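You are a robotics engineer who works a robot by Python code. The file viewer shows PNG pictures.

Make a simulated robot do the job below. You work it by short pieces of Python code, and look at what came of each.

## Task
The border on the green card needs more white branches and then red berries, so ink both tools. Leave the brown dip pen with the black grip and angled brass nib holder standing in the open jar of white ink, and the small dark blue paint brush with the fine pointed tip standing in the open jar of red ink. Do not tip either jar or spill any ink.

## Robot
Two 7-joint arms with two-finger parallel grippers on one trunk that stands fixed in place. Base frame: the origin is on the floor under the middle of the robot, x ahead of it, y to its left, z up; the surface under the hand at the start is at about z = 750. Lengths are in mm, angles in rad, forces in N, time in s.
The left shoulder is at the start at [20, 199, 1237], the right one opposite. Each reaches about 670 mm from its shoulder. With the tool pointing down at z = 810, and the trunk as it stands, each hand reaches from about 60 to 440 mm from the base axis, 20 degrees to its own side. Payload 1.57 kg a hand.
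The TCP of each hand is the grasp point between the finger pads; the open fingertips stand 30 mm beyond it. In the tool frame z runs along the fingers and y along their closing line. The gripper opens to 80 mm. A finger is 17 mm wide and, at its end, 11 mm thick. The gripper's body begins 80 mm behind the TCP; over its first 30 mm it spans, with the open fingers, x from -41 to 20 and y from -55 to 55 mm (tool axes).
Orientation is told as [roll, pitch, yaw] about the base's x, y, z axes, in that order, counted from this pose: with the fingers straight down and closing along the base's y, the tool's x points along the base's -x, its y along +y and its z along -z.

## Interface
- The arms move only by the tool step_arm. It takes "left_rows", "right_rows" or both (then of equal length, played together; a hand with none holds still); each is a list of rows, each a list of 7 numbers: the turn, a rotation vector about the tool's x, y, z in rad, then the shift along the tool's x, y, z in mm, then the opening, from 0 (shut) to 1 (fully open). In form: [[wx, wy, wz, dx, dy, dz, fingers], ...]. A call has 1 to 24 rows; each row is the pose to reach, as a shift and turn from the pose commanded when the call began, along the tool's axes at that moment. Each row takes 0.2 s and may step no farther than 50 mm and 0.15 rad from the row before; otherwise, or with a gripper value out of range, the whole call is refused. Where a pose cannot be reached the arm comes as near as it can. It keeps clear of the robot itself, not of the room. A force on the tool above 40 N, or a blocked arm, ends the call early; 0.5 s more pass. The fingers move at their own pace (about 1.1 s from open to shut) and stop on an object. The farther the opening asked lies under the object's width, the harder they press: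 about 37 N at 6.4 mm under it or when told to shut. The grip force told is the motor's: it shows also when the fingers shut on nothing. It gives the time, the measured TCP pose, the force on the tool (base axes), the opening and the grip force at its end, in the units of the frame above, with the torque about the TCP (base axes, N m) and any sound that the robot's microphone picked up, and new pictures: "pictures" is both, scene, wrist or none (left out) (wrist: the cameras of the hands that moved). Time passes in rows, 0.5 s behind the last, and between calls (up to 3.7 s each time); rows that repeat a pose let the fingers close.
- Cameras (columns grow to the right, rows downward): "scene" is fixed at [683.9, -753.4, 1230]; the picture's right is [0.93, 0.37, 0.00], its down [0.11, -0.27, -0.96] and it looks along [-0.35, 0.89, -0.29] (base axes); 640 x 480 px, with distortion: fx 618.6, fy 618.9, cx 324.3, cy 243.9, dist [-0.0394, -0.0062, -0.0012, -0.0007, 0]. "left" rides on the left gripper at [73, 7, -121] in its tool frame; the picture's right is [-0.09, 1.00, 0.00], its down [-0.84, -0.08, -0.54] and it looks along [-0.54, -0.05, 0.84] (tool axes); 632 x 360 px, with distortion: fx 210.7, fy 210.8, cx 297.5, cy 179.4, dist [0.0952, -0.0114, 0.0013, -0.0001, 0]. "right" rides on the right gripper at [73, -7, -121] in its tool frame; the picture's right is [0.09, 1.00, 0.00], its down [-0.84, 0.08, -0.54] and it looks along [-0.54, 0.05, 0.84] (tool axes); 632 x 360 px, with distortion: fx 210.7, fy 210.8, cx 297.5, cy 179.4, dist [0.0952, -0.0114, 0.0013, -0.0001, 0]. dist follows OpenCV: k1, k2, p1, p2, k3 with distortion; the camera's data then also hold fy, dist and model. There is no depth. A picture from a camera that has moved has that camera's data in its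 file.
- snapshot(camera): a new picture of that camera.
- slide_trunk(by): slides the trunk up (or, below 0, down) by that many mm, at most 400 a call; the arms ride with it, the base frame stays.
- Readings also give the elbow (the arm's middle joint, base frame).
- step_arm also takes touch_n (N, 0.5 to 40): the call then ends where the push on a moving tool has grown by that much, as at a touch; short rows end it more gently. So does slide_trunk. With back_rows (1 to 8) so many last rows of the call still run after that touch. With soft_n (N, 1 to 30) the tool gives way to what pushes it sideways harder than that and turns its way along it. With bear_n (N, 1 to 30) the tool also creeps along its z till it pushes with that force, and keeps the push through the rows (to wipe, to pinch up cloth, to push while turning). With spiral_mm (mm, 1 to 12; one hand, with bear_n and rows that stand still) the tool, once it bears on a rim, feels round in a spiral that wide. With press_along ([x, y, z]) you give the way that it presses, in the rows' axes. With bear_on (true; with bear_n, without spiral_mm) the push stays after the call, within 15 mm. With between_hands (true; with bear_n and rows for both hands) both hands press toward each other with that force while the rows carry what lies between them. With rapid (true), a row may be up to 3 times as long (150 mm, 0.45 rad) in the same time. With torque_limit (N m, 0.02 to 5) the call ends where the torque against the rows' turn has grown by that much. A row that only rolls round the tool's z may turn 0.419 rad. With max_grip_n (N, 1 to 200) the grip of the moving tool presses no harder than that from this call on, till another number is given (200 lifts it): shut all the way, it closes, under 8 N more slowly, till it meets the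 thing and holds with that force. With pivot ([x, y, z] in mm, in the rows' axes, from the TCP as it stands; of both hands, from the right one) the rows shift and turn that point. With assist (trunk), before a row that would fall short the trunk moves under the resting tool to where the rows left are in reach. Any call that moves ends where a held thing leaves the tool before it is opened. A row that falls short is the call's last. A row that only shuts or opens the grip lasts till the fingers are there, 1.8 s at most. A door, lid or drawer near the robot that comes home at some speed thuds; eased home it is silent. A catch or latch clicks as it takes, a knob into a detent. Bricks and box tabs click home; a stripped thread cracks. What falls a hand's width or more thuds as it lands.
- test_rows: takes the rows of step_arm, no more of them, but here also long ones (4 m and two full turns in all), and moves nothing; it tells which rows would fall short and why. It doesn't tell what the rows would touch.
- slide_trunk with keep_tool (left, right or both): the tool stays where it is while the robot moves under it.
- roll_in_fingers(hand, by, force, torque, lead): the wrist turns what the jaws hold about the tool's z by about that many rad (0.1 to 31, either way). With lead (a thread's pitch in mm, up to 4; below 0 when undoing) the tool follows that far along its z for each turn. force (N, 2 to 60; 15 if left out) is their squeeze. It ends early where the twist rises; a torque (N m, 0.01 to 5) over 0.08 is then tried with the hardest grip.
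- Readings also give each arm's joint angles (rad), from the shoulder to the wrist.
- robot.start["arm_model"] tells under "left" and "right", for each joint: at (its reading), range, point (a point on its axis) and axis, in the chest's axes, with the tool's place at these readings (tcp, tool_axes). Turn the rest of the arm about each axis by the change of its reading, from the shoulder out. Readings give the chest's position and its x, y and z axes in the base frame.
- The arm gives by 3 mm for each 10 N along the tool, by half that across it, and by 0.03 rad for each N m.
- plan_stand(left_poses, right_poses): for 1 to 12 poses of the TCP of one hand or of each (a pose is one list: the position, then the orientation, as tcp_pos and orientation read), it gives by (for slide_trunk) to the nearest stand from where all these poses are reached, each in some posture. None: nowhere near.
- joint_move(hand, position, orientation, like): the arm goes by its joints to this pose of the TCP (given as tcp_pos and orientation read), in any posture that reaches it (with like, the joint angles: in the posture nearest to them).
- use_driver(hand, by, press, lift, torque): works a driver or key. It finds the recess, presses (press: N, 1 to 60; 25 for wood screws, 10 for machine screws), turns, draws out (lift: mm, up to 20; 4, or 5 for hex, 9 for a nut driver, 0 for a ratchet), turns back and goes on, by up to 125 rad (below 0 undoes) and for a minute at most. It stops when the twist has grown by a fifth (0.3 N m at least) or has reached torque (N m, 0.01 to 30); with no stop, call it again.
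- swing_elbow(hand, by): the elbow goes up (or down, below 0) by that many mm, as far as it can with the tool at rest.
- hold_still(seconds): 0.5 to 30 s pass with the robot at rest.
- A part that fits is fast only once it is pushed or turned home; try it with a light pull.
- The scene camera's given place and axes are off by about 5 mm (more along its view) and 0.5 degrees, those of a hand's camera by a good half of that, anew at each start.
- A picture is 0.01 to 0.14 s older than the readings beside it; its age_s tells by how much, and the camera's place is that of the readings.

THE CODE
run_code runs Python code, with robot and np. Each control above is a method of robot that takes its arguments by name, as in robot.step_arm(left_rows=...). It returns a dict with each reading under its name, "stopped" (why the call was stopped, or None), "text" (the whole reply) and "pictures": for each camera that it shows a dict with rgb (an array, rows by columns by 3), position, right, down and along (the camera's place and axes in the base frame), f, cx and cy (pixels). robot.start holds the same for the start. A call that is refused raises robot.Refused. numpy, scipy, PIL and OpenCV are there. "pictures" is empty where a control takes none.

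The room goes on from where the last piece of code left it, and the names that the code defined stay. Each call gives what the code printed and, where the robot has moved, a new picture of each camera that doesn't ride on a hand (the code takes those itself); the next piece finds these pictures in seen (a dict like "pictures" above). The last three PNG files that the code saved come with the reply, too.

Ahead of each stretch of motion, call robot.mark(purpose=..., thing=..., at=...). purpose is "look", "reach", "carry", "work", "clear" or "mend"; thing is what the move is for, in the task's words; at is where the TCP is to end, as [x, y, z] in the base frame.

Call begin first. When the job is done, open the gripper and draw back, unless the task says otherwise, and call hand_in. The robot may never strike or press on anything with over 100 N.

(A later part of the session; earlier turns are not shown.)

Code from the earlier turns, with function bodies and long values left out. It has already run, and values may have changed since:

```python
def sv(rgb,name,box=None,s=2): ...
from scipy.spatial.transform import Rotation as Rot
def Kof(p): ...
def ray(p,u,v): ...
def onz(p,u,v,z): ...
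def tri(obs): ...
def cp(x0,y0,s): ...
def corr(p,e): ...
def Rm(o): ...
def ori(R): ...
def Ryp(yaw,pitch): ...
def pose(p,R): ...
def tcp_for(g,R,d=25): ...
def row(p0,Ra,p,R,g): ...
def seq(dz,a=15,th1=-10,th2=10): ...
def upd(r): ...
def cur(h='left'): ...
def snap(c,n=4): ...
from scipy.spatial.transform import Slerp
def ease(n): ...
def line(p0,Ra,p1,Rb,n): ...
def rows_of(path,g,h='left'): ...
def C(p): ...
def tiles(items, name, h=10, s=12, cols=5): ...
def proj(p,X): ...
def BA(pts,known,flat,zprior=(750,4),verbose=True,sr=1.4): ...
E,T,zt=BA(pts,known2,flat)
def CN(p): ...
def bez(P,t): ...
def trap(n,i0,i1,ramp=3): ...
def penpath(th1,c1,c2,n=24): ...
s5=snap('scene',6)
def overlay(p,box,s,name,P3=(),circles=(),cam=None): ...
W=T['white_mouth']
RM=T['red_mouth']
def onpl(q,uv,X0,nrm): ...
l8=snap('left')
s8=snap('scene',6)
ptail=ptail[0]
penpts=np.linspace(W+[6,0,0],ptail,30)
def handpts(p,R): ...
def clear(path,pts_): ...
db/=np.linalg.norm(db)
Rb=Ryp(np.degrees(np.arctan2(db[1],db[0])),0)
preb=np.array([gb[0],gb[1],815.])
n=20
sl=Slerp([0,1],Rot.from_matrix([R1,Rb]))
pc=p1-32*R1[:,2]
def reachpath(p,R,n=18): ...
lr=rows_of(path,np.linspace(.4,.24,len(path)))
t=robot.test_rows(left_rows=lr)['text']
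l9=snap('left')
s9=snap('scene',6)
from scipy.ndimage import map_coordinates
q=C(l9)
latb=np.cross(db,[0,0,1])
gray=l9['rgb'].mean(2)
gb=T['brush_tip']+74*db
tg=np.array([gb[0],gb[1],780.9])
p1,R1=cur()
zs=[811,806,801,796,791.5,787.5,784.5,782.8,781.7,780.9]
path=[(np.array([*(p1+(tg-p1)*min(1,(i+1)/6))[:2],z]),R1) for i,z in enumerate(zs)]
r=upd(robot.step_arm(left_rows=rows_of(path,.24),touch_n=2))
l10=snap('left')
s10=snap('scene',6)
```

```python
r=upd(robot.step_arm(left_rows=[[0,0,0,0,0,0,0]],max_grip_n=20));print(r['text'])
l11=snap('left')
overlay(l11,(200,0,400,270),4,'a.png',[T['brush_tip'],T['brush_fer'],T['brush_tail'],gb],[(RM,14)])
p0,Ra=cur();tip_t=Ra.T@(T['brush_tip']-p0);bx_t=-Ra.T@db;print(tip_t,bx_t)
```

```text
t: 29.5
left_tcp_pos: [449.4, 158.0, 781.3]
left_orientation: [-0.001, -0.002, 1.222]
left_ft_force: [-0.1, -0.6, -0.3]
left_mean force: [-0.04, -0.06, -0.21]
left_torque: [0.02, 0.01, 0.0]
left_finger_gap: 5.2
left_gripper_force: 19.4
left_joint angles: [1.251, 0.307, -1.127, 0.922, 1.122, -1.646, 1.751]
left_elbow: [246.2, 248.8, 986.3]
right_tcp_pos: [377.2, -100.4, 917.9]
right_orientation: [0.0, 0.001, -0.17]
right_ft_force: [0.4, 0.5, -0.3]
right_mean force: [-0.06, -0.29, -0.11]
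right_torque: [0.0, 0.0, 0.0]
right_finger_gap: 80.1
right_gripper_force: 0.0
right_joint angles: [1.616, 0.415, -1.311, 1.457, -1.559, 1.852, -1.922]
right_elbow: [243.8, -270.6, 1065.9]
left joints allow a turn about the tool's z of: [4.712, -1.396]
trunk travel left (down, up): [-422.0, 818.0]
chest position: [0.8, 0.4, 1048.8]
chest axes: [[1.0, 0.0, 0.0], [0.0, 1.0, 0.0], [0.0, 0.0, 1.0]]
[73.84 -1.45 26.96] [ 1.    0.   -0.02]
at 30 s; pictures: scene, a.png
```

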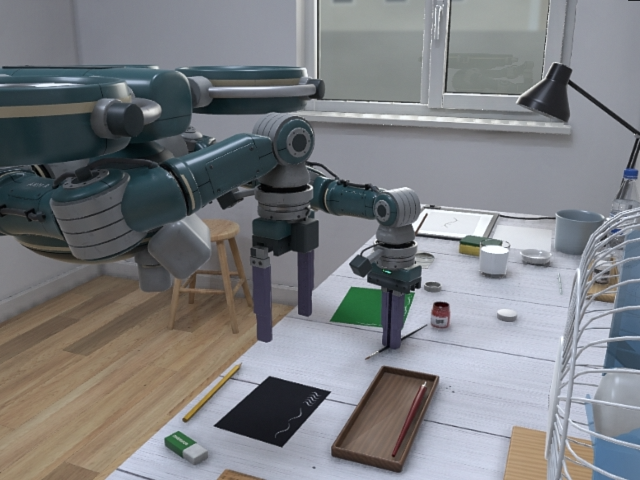

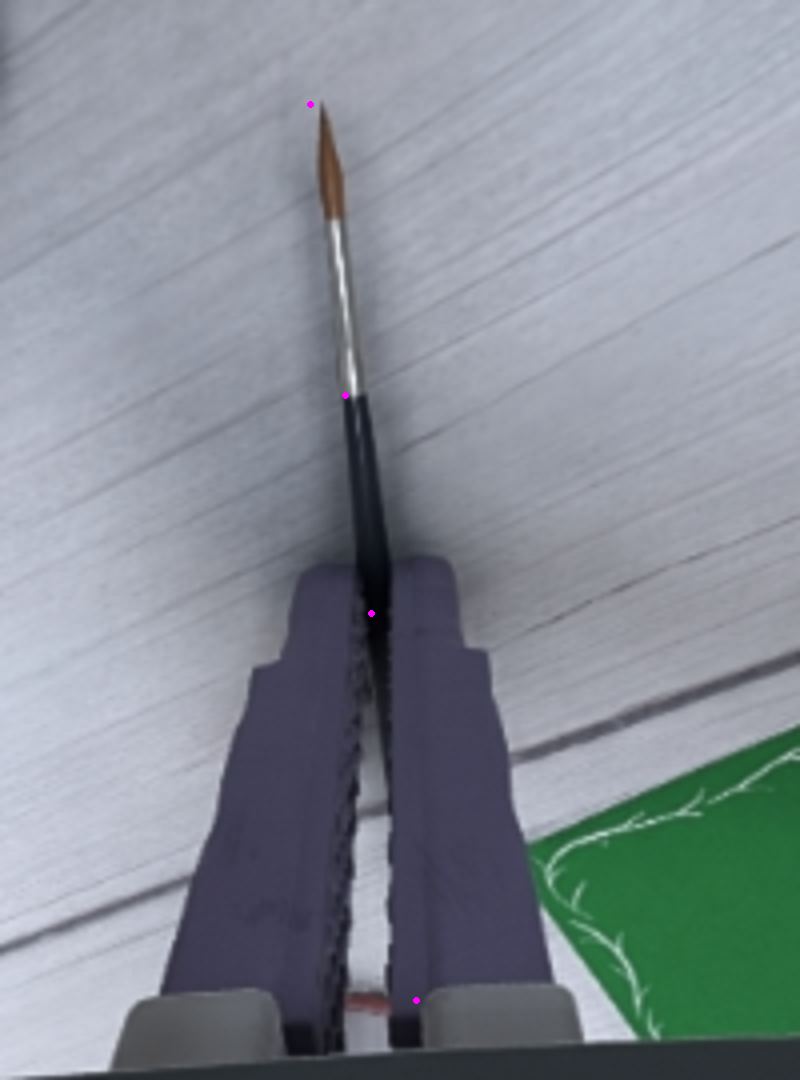

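```python
tip_t=np.array([74.,0,26.7]);bx_t=np.array([1,0,-.017]);bx_t/=np.linalg.norm(bx_t);Gb_t=tip_t-74*bx_t
th2=30;fw=np.array([np.cos(np.radians(th2)),np.sin(np.radians(th2)),0]);sd=np.cross([0,0,1],fw)
Rp=Ryp(th2,-91+24);pp=RM+[0,0,12]+4*fw-Rp@tip_t;print(Rp@bx_t)
G0=p0+Ra@Gb_t;G1=pp+Rp@Gb_t;n=18;sl=Slerp([0,1],Rot.from_matrix([Ra,Rp]));path=[]
for t,u in zip(trap(n,0,n,3),trap(n,3,n-1,3)):
    R=sl(min(u,1)).as_matrix();G=bez([G0,G0+[-18,-8,115],G1+[-20,-20,40],G1],t);path.append((G-R@Gb_t,R))
def cyl(X,c): return np.hypot(np.maximum(0,np.linalg.norm(X[:,:2]-c[:2],axis=1)-18),np.maximum(0,X[:,2]-792)).min()
cl=[cyl(p+(tip_t-np.linspace(0,185,40)[:,None]*bx_t)@R.T,RM) for p,R in path]
print(np.round(cl),[round((p+R@tip_t)[2]) for p,R in path],clear(path,penpts),min(cyl(handpts(p,R),RM) for p,R in path))
lr=rows_of(path,0);t=robot.test_rows(left_rows=lr)['text'];print(t)
Rf=Ryp(th2,-61);pf=RM+[0,0,-36]-11*fw-Rf@tip_t
t2=robot.test_rows(left_rows=rows_of(path+[(pf,Rf),(pf-90*Rf[:,2]+[0,0,20],Rf)],0))['text'];print(t2)
assert t.startswith('every') and t2.startswith('every') and min(cl)>2.5 and min(cl[4:])>10
robot.mark(purpose='carry',thing='small dark blue paint brush',at=pp.tolist())
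r=upd(robot.step_arm(left_rows=lr));print(r['text'])
l12=snap('left');s12=snap('scene',6);r12=snap('right');p1,R1=cur()
bp=[p1+R1@(tip_t-k*bx_t) for k in (0,35.3,185)]
overlay(l12,(220,0,360,170),6,'a.png',bp,[(RM,13.3)])
overlay(s12,(410,250,480,335),12,'b.png',bp,[(RM,13.3)])
overlay(r12,(532,140,632,230),10,'c.png',bp,[(RM,13.3)])
```

```text
[-0.35 -0.2  -0.91]
[ 6.  7.  7. 20. 42. 62. 77. 87. 91. 89. 82. 69. 53. 37. 26. 19. 14. 12.] [762, 775, 794, 809, 820, 827, 832, 835, 837, 837, 836, 834, 830, 824, 818, 811, 806, 804] 122.12163491934561 71.6024146109629
every row is in reach
every row is in reach
t: 33.6
left_tcp_pos: [518.2, 273.7, 880.7]
left_orientation: [-0.006, -1.165, 0.522]
left_ft_force: [-0.3, 0.7, 0.2]
left_torque: [0.02, -0.01, -0.04]
left_finger_gap: 5.2
left_gripper_force: 18.9
left_joint angles: [1.349, 0.754, -1.6, 1.71, 0.206, -1.435, 1.686]
left_elbow: [206.5, 346.5, 1000.9]
right_tcp_pos: [377.2, -100.4, 917.9]
right_orientation: [0.0, 0.001, -0.17]
right_ft_force: [-0.4, -0.1, 0.1]
right_torque: [-0.02, -0.05, 0.01]
right_finger_gap: 80.1
right_gripper_force: 0.1
right_joint angles: [1.621, 0.414, -1.309, 1.454, -1.555, 1.857, -1.922]
right_elbow: [247.9, -270.8, 1064.3]
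left joints allow a turn about the tool's z of: [1.745, -2.618]
trunk travel left (down, up): [-422.0, 818.0]
chest position: [0.4, -0.1, 1046.0]
chest axes: [[1.0, 0.0, 0.0], [0.0, 1.0, 0.0], [0.0, 0.0, 1.0]]
at 34 s; pictures: scene, a.png, b.png, c.png
```

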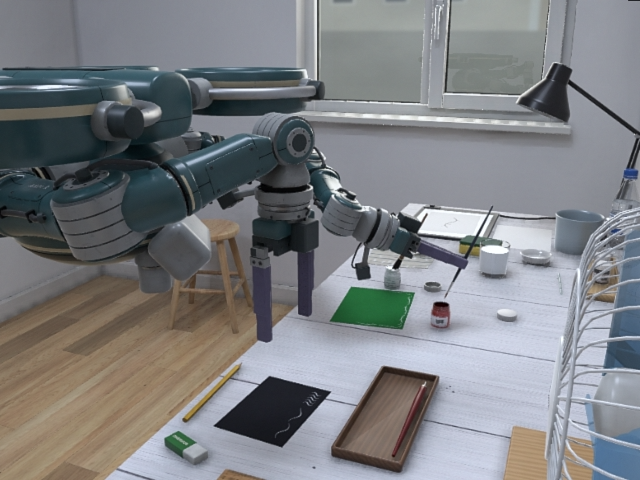

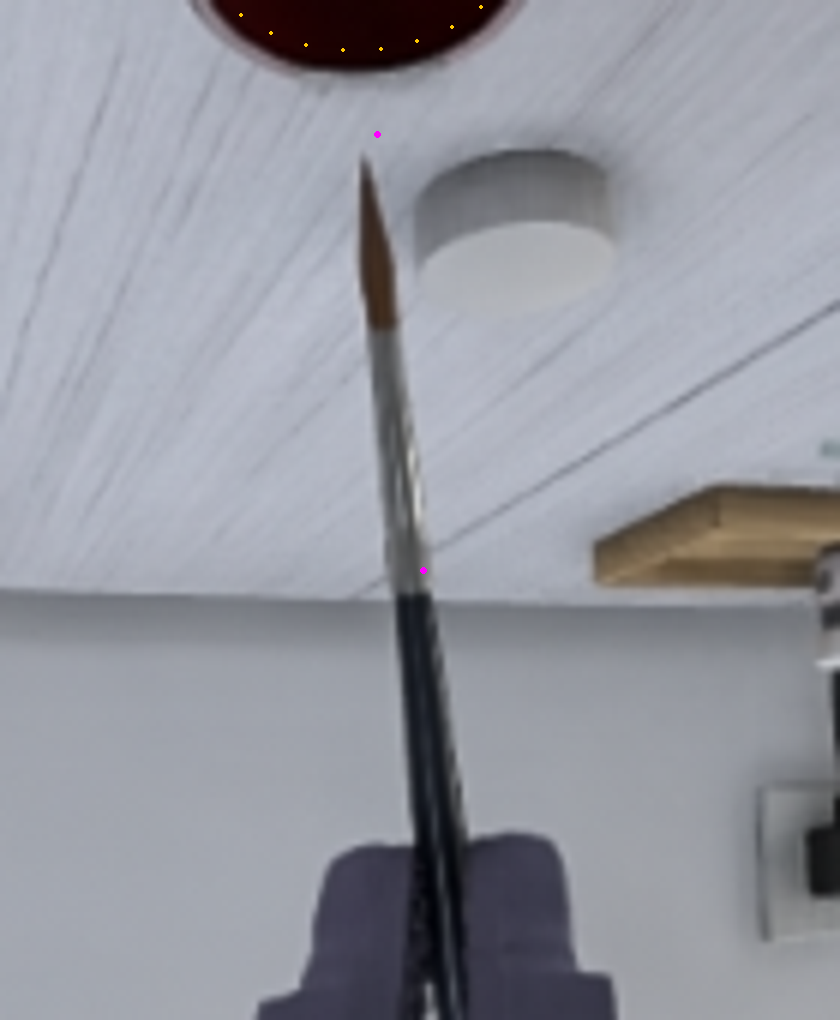

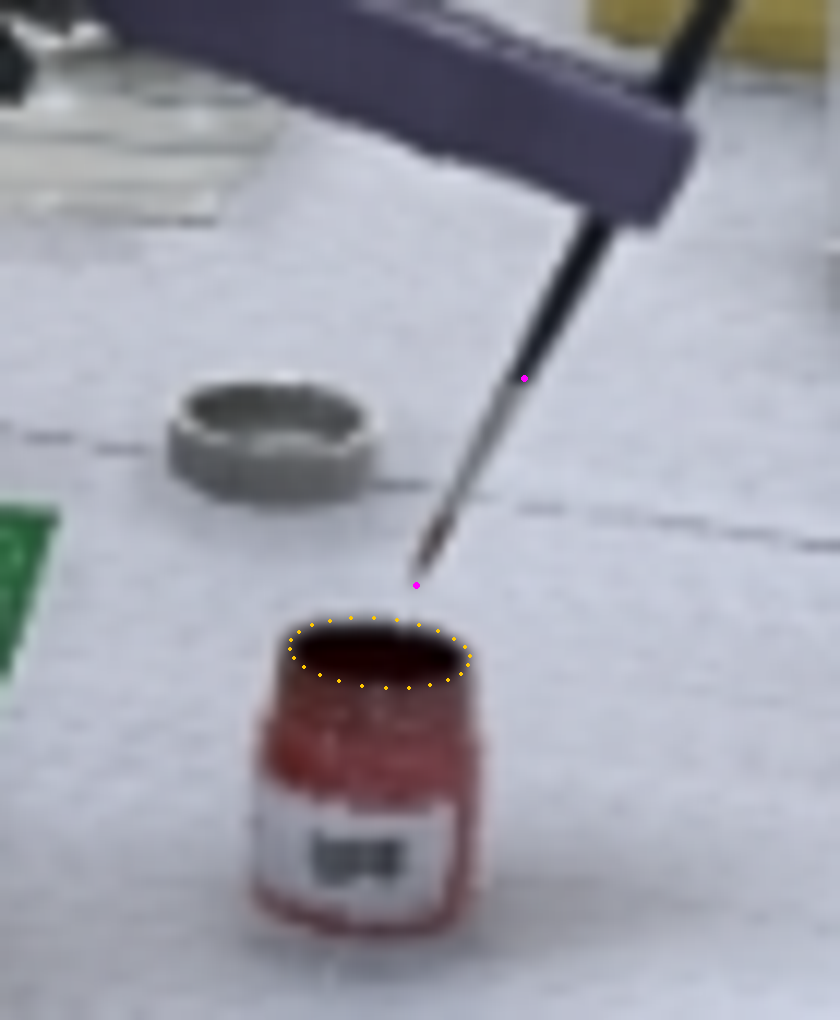

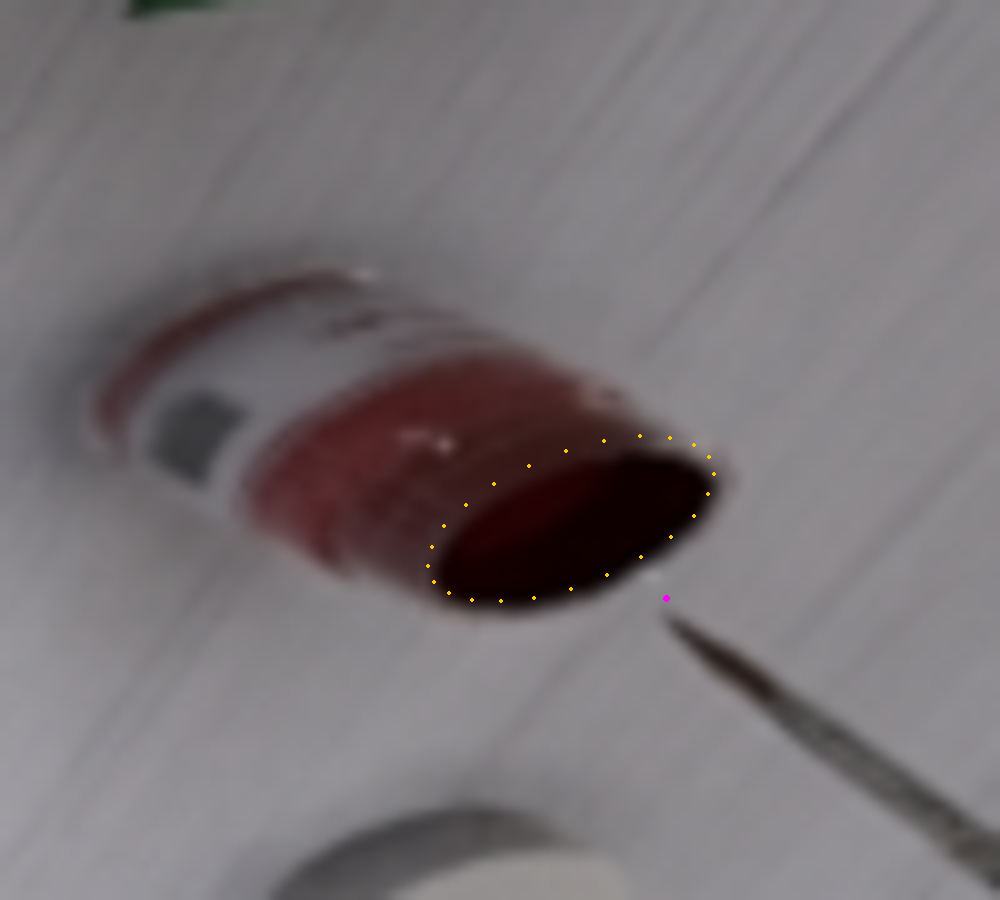

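```python
p1,R1=cur();A0=p1+R1@tip_t;rel=A0-RM;print(rel@fw,rel@sd,rel[2],np.degrees(np.arccos(-(R1@bx_t)[2])))
A1=RM-10.6*fw+[0,0,-36]
ts=np.array([3,8,12.5,17,21.5,26,30.5,35,39,42,44.5,46,47.2,48])/48
path=[]
for t in ts:
    R=Rot.from_rotvec(sd*np.radians(4.8)*t).as_matrix()@R1;path.append((A0+(A1-A0)*t-R@tip_t,R))
lr=rows_of(path,0);t=robot.test_rows(left_rows=lr)['text'];print(t);assert t.startswith('every')
robot.mark(purpose='carry',thing='small dark blue paint brush',at=path[-1][0].tolist())
r=upd(robot.step_arm(left_rows=lr,touch_n=2));print(r['text'])
l13=snap('left');s13=snap('scene',6);r13=snap('right');p1,R1=cur()
bp=[p1+R1@(tip_t-k*bx_t) for k in (0,35.3,185)];print(bp[0])
overlay(l13,(220,0,360,170),6,'a.png',bp,[(RM,13.3)])
overlay(s13,(410,250,480,335),12,'b.png',bp,[(RM,13.3)])
overlay(r13,(532,140,632,230),10,'c.png',bp,[(RM,13.3)])
```

```text
4.976432988379612 -0.38131196523954863 10.581176007824752 24.22433443871492
every row is in reach
t: 36.6
left_tcp_pos: [509.7, 267.4, 833.5]
left_orientation: [0.0, -1.084, 0.52]
left_ft_force: [0.4, 0.0, 0.4]
left_torque: [0.0, -0.02, 0.01]
left_finger_gap: 5.2
left_gripper_force: 19.1
left_joint angles: [1.278, 0.728, -1.628, 1.662, 0.216, -1.393, 1.737]
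left_elbow: [208.3, 335.4, 989.3]
right_tcp_pos: [377.1, -100.5, 917.9]
right_orientation: [0.0, 0.001, -0.17]
right_ft_force: [0.2, -0.4, -0.2]
right_torque: [0.02, -0.02, 0.02]
right_finger_gap: 80.1
right_gripper_force: 0.0
right_joint angles: [1.62, 0.414, -1.309, 1.456, -1.557, 1.857, -1.922]
right_elbow: [246.0, -273.8, 1066.1]
left joints allow a turn about the tool's z of: [2.094, -2.618]
trunk travel left (down, up): [-422.0, 818.0]
chest position: [-0.7, 0.3, 1047.4]
chest axes: [[1.0, 0.0, 0.0], [0.0, 1.0, 0.0], [0.0, 0.0, 1.0]]
[500.14 261.93 755.61]
at 37 s; pictures: scene, a.png, b.png, c.png
```

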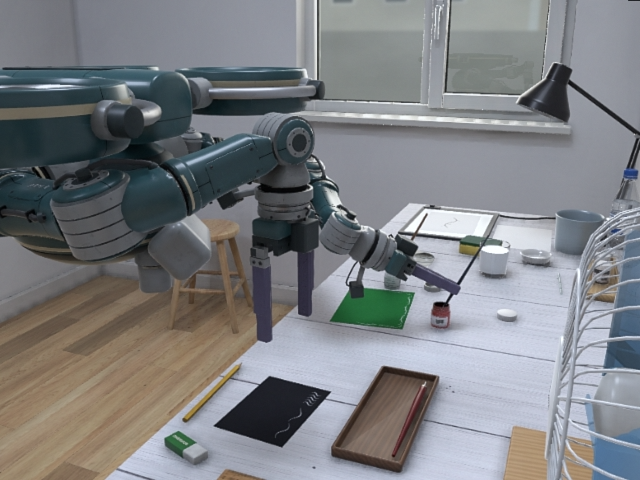

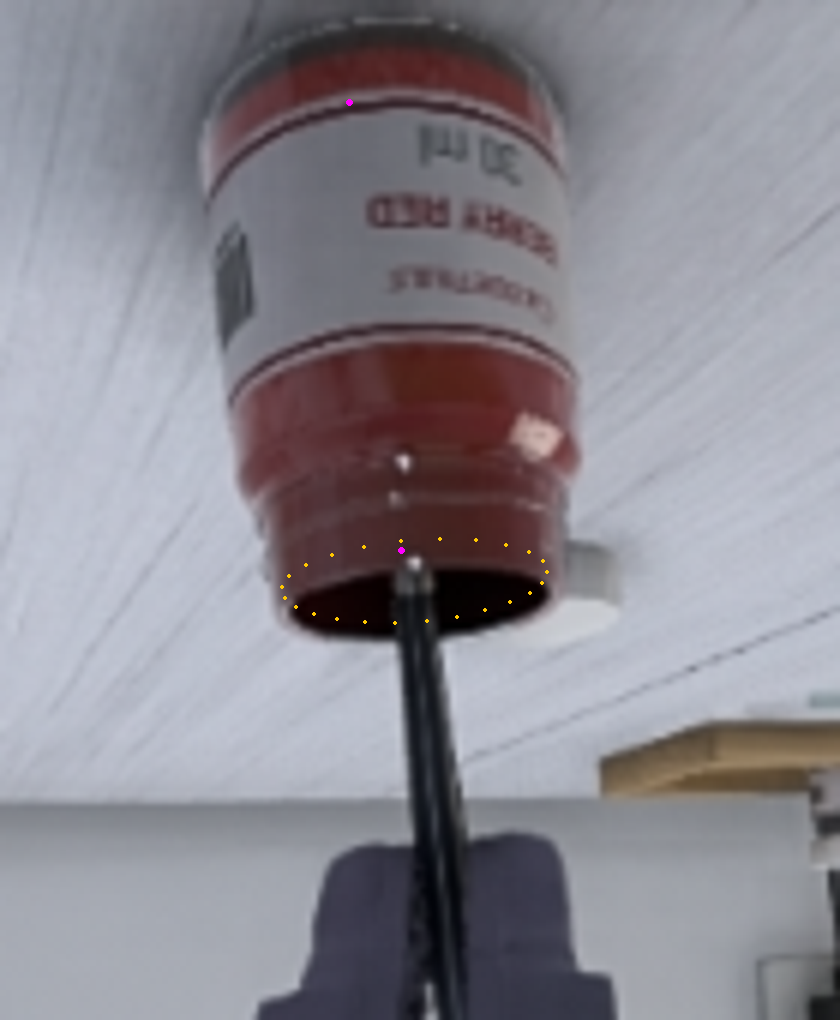

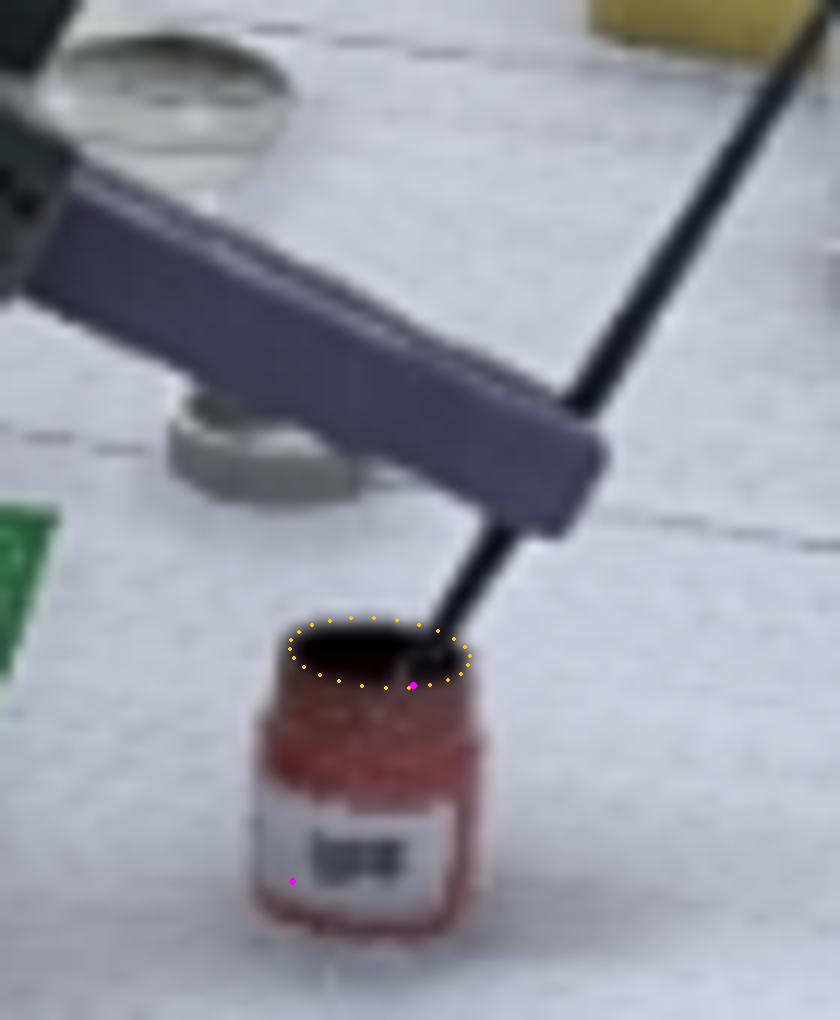

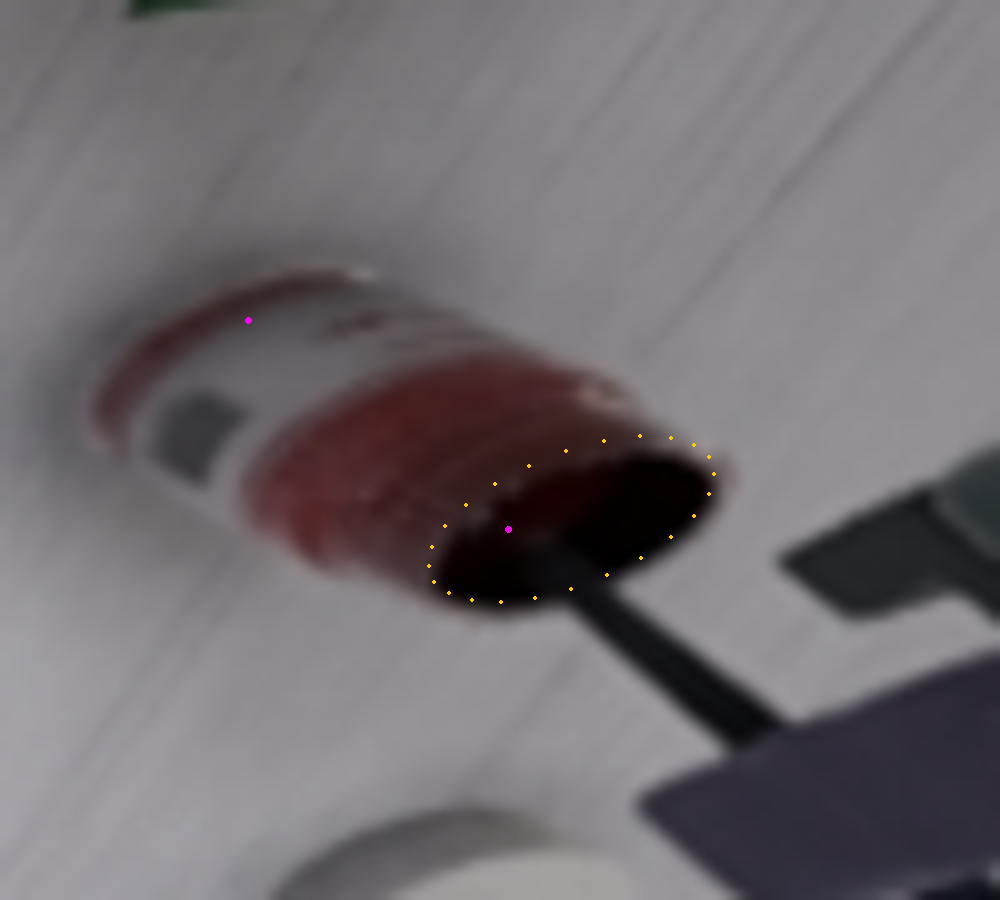

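```python
robot.mark(purpose='clear',thing='small dark blue paint brush',at=cur()[0].tolist())
r=upd(robot.step_arm(left_rows=[[0,0,0,0,0,0,1]]));print(r['text'])
l14=snap('left');s14=snap('scene',6)
overlay(l14,(180,0,400,270),4,'a.png',[],[(RM,13.3)])
overlay(s14,(370,200,520,340),7,'b.png',[],[(RM,13.3)])
p1,R1=cur();pe=p1-60*R1[:,2]+[0,0,45]
path=[(bez([p1,p1-40*R1[:,2],pe],t),R1) for t in trap(7,0,7,2)]
print(pe,clear(path,penpts),robot.test_rows(left_rows=rows_of(path,1))['text'])
```

```text
t: 38.0
left_tcp_pos: [509.7, 267.4, 833.3]
left_orientation: [0.0, -1.084, 0.52]
left_ft_force: [-0.8, 0.4, 0.2]
left_mean force: [0.04, 0.06, 0.09]
left_torque: [-0.03, 0.04, -0.01]
left_finger_gap: 80.0
left_gripper_force: 0.1
left_joint angles: [1.278, 0.728, -1.628, 1.662, 0.216, -1.393, 1.737]
left_elbow: [206.1, 341.4, 991.6]
right_tcp_pos: [377.2, -100.4, 917.9]
right_orientation: [0.0, 0.001, -0.17]
right_ft_force: [-0.5, -0.8, 0.9]
right_mean force: [-0.06, -0.23, -0.03]
right_torque: [0.02, -0.05, -0.01]
right_finger_gap: 80.1
right_gripper_force: 0.1
right_joint angles: [1.62, 0.414, -1.309, 1.456, -1.557, 1.857, -1.922]
right_elbow: [246.0, -273.8, 1066.1]
left joints allow a turn about the tool's z of: [2.094, -2.618]
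trunk travel left (down, up): [-422.0, 818.0]
chest position: [-0.7, 0.3, 1047.4]
chest axes: [[1.0, 0.0, 0.0], [0.0, 1.0, 0.0], [0.0, 0.0, 1.0]]
[463.68 241.05 906.37] 122.32860952793845 every row is in reach
at 38 s; pictures: scene, a.png, b.png
```

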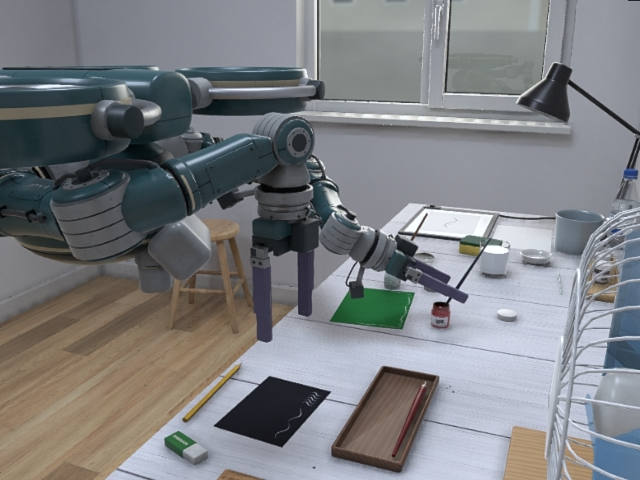

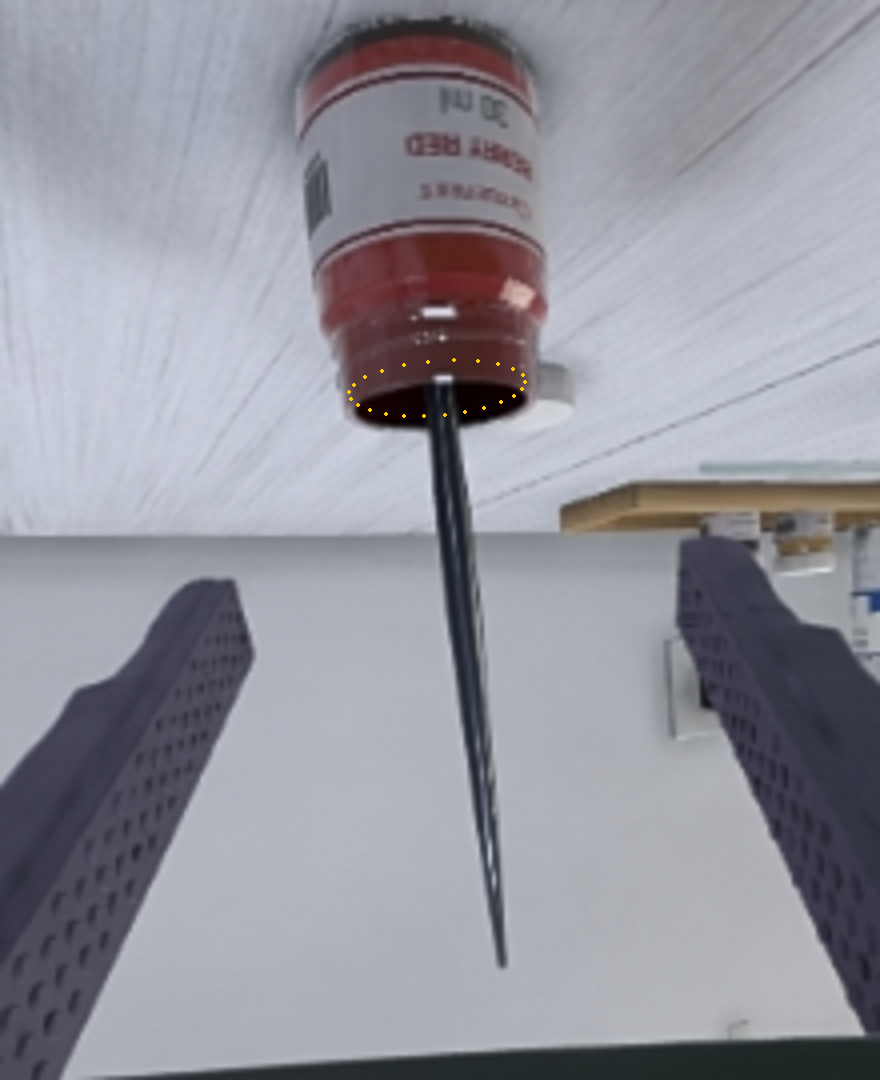

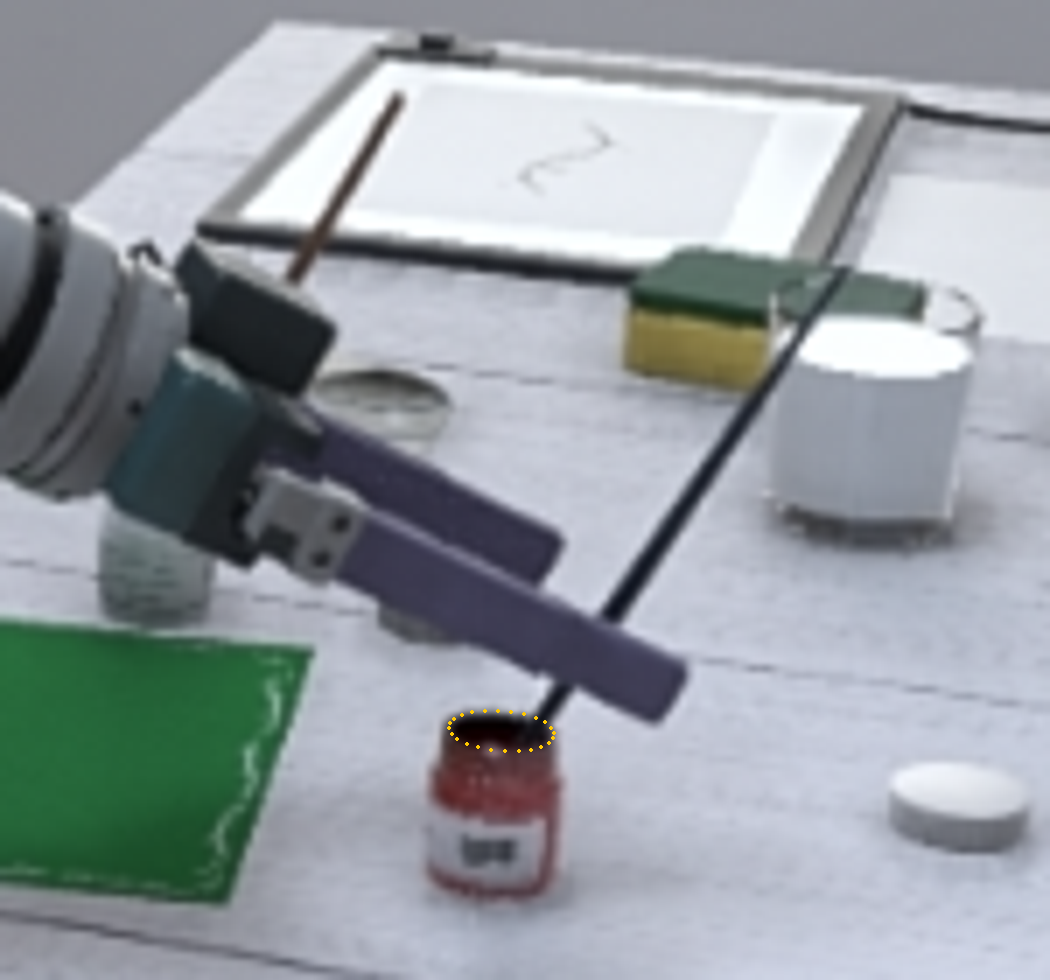

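```python
pe2=p1-80*R1[:,2]+[0,0,55]
path2=[(bez([p1,p1-50*R1[:,2],pe2],t),R1) for t in trap(7,0,7,2)]
if robot.test_rows(left_rows=rows_of(path2,1))['text'].startswith('every'): path,pe=path2,pe2
robot.mark(purpose='clear',thing='small dark blue paint brush',at=pe.tolist())
r=upd(robot.step_arm(left_rows=rows_of(path,1)));print(r['text'])
l15=snap('left');s15=snap('scene',8)
sv(l15['rgb'],'a.png');sv(s15['rgb'],'b.png',(320,200,530,345),6)
sv(np.hstack([s5['rgb'][250:305,368:420],s15['rgb'][250:305,368:420]]),'c.png',None,11)
```

```text
t: 39.8
left_tcp_pos: [447.3, 234.0, 926.6]
left_orientation: [0.001, -1.081, 0.518]
left_ft_force: [0.8, -0.4, 0.1]
left_torque: [0.01, -0.03, 0.02]
left_finger_gap: 80.0
left_gripper_force: 0.1
left_joint angles: [1.468, 0.784, -1.536, 2.108, 0.421, -1.81, 1.696]
left_elbow: [208.8, 349.2, 1024.9]
right_tcp_pos: [377.1, -100.5, 918.2]
right_orientation: [0.0, 0.001, -0.17]
right_ft_force: [0.3, 0.2, -0.4]
right_torque: [-0.01, -0.01, 0.02]
right_finger_gap: 80.1
right_gripper_force: 0.0
right_joint angles: [1.627, 0.412, -1.307, 1.45, -1.552, 1.862, -1.923]
right_elbow: [248.6, -270.1, 1065.4]
left joints allow a turn about the tool's z of: [1.222, -2.793]
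trunk travel left (down, up): [-422.0, 818.0]
chest position: [0.3, 0.4, 1043.8]
chest axes: [[1.0, 0.0, 0.0], [0.0, 1.0, 0.0], [0.0, 0.0, 1.0]]
at 40 s; pictures: scene, a.png, b.png, c.png
```

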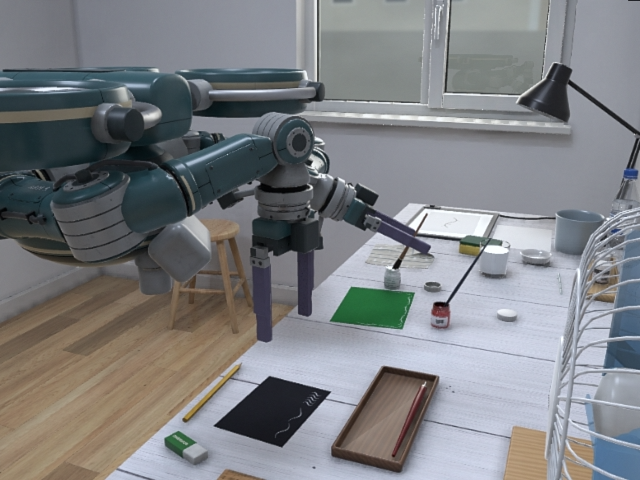

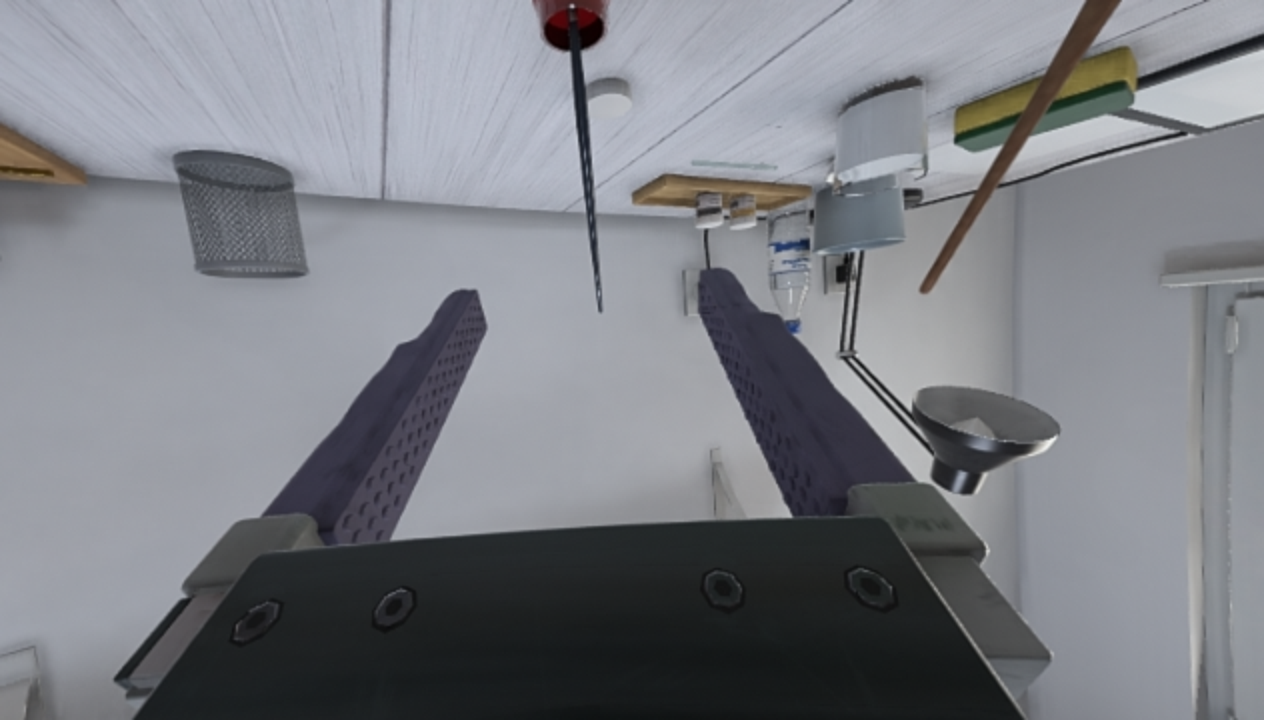

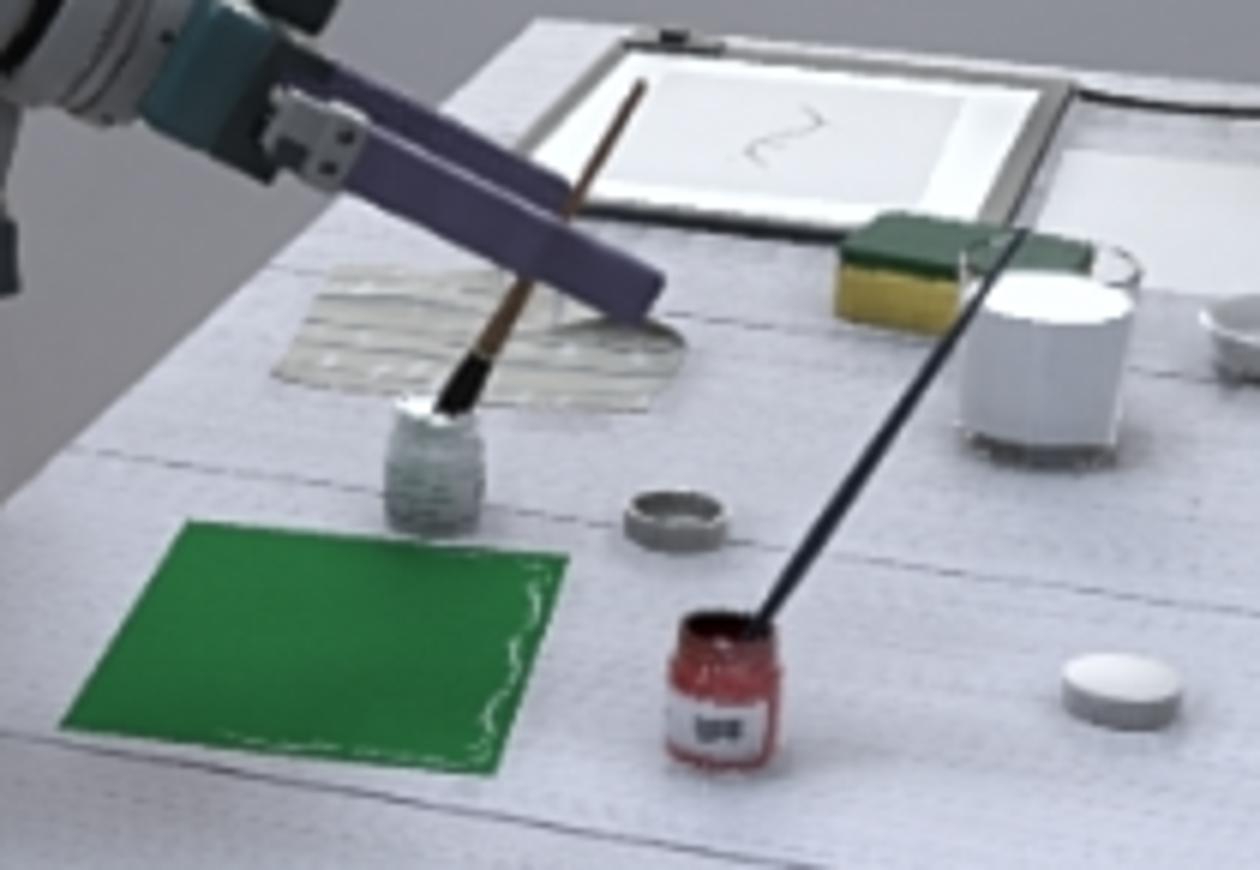

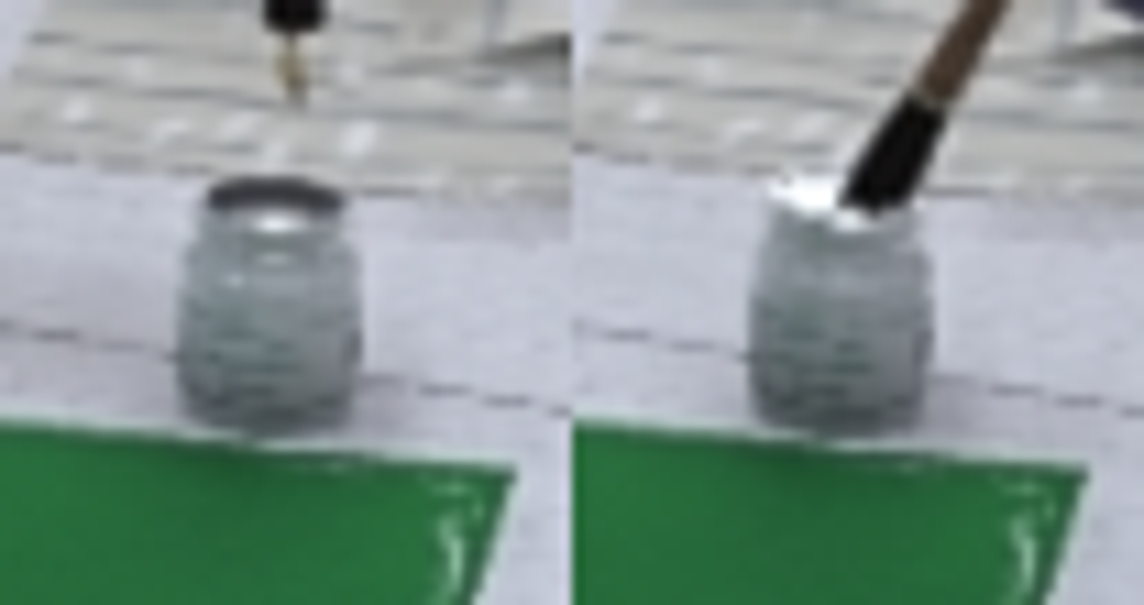

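Request:
hand_in()

```text
Handed in.
```

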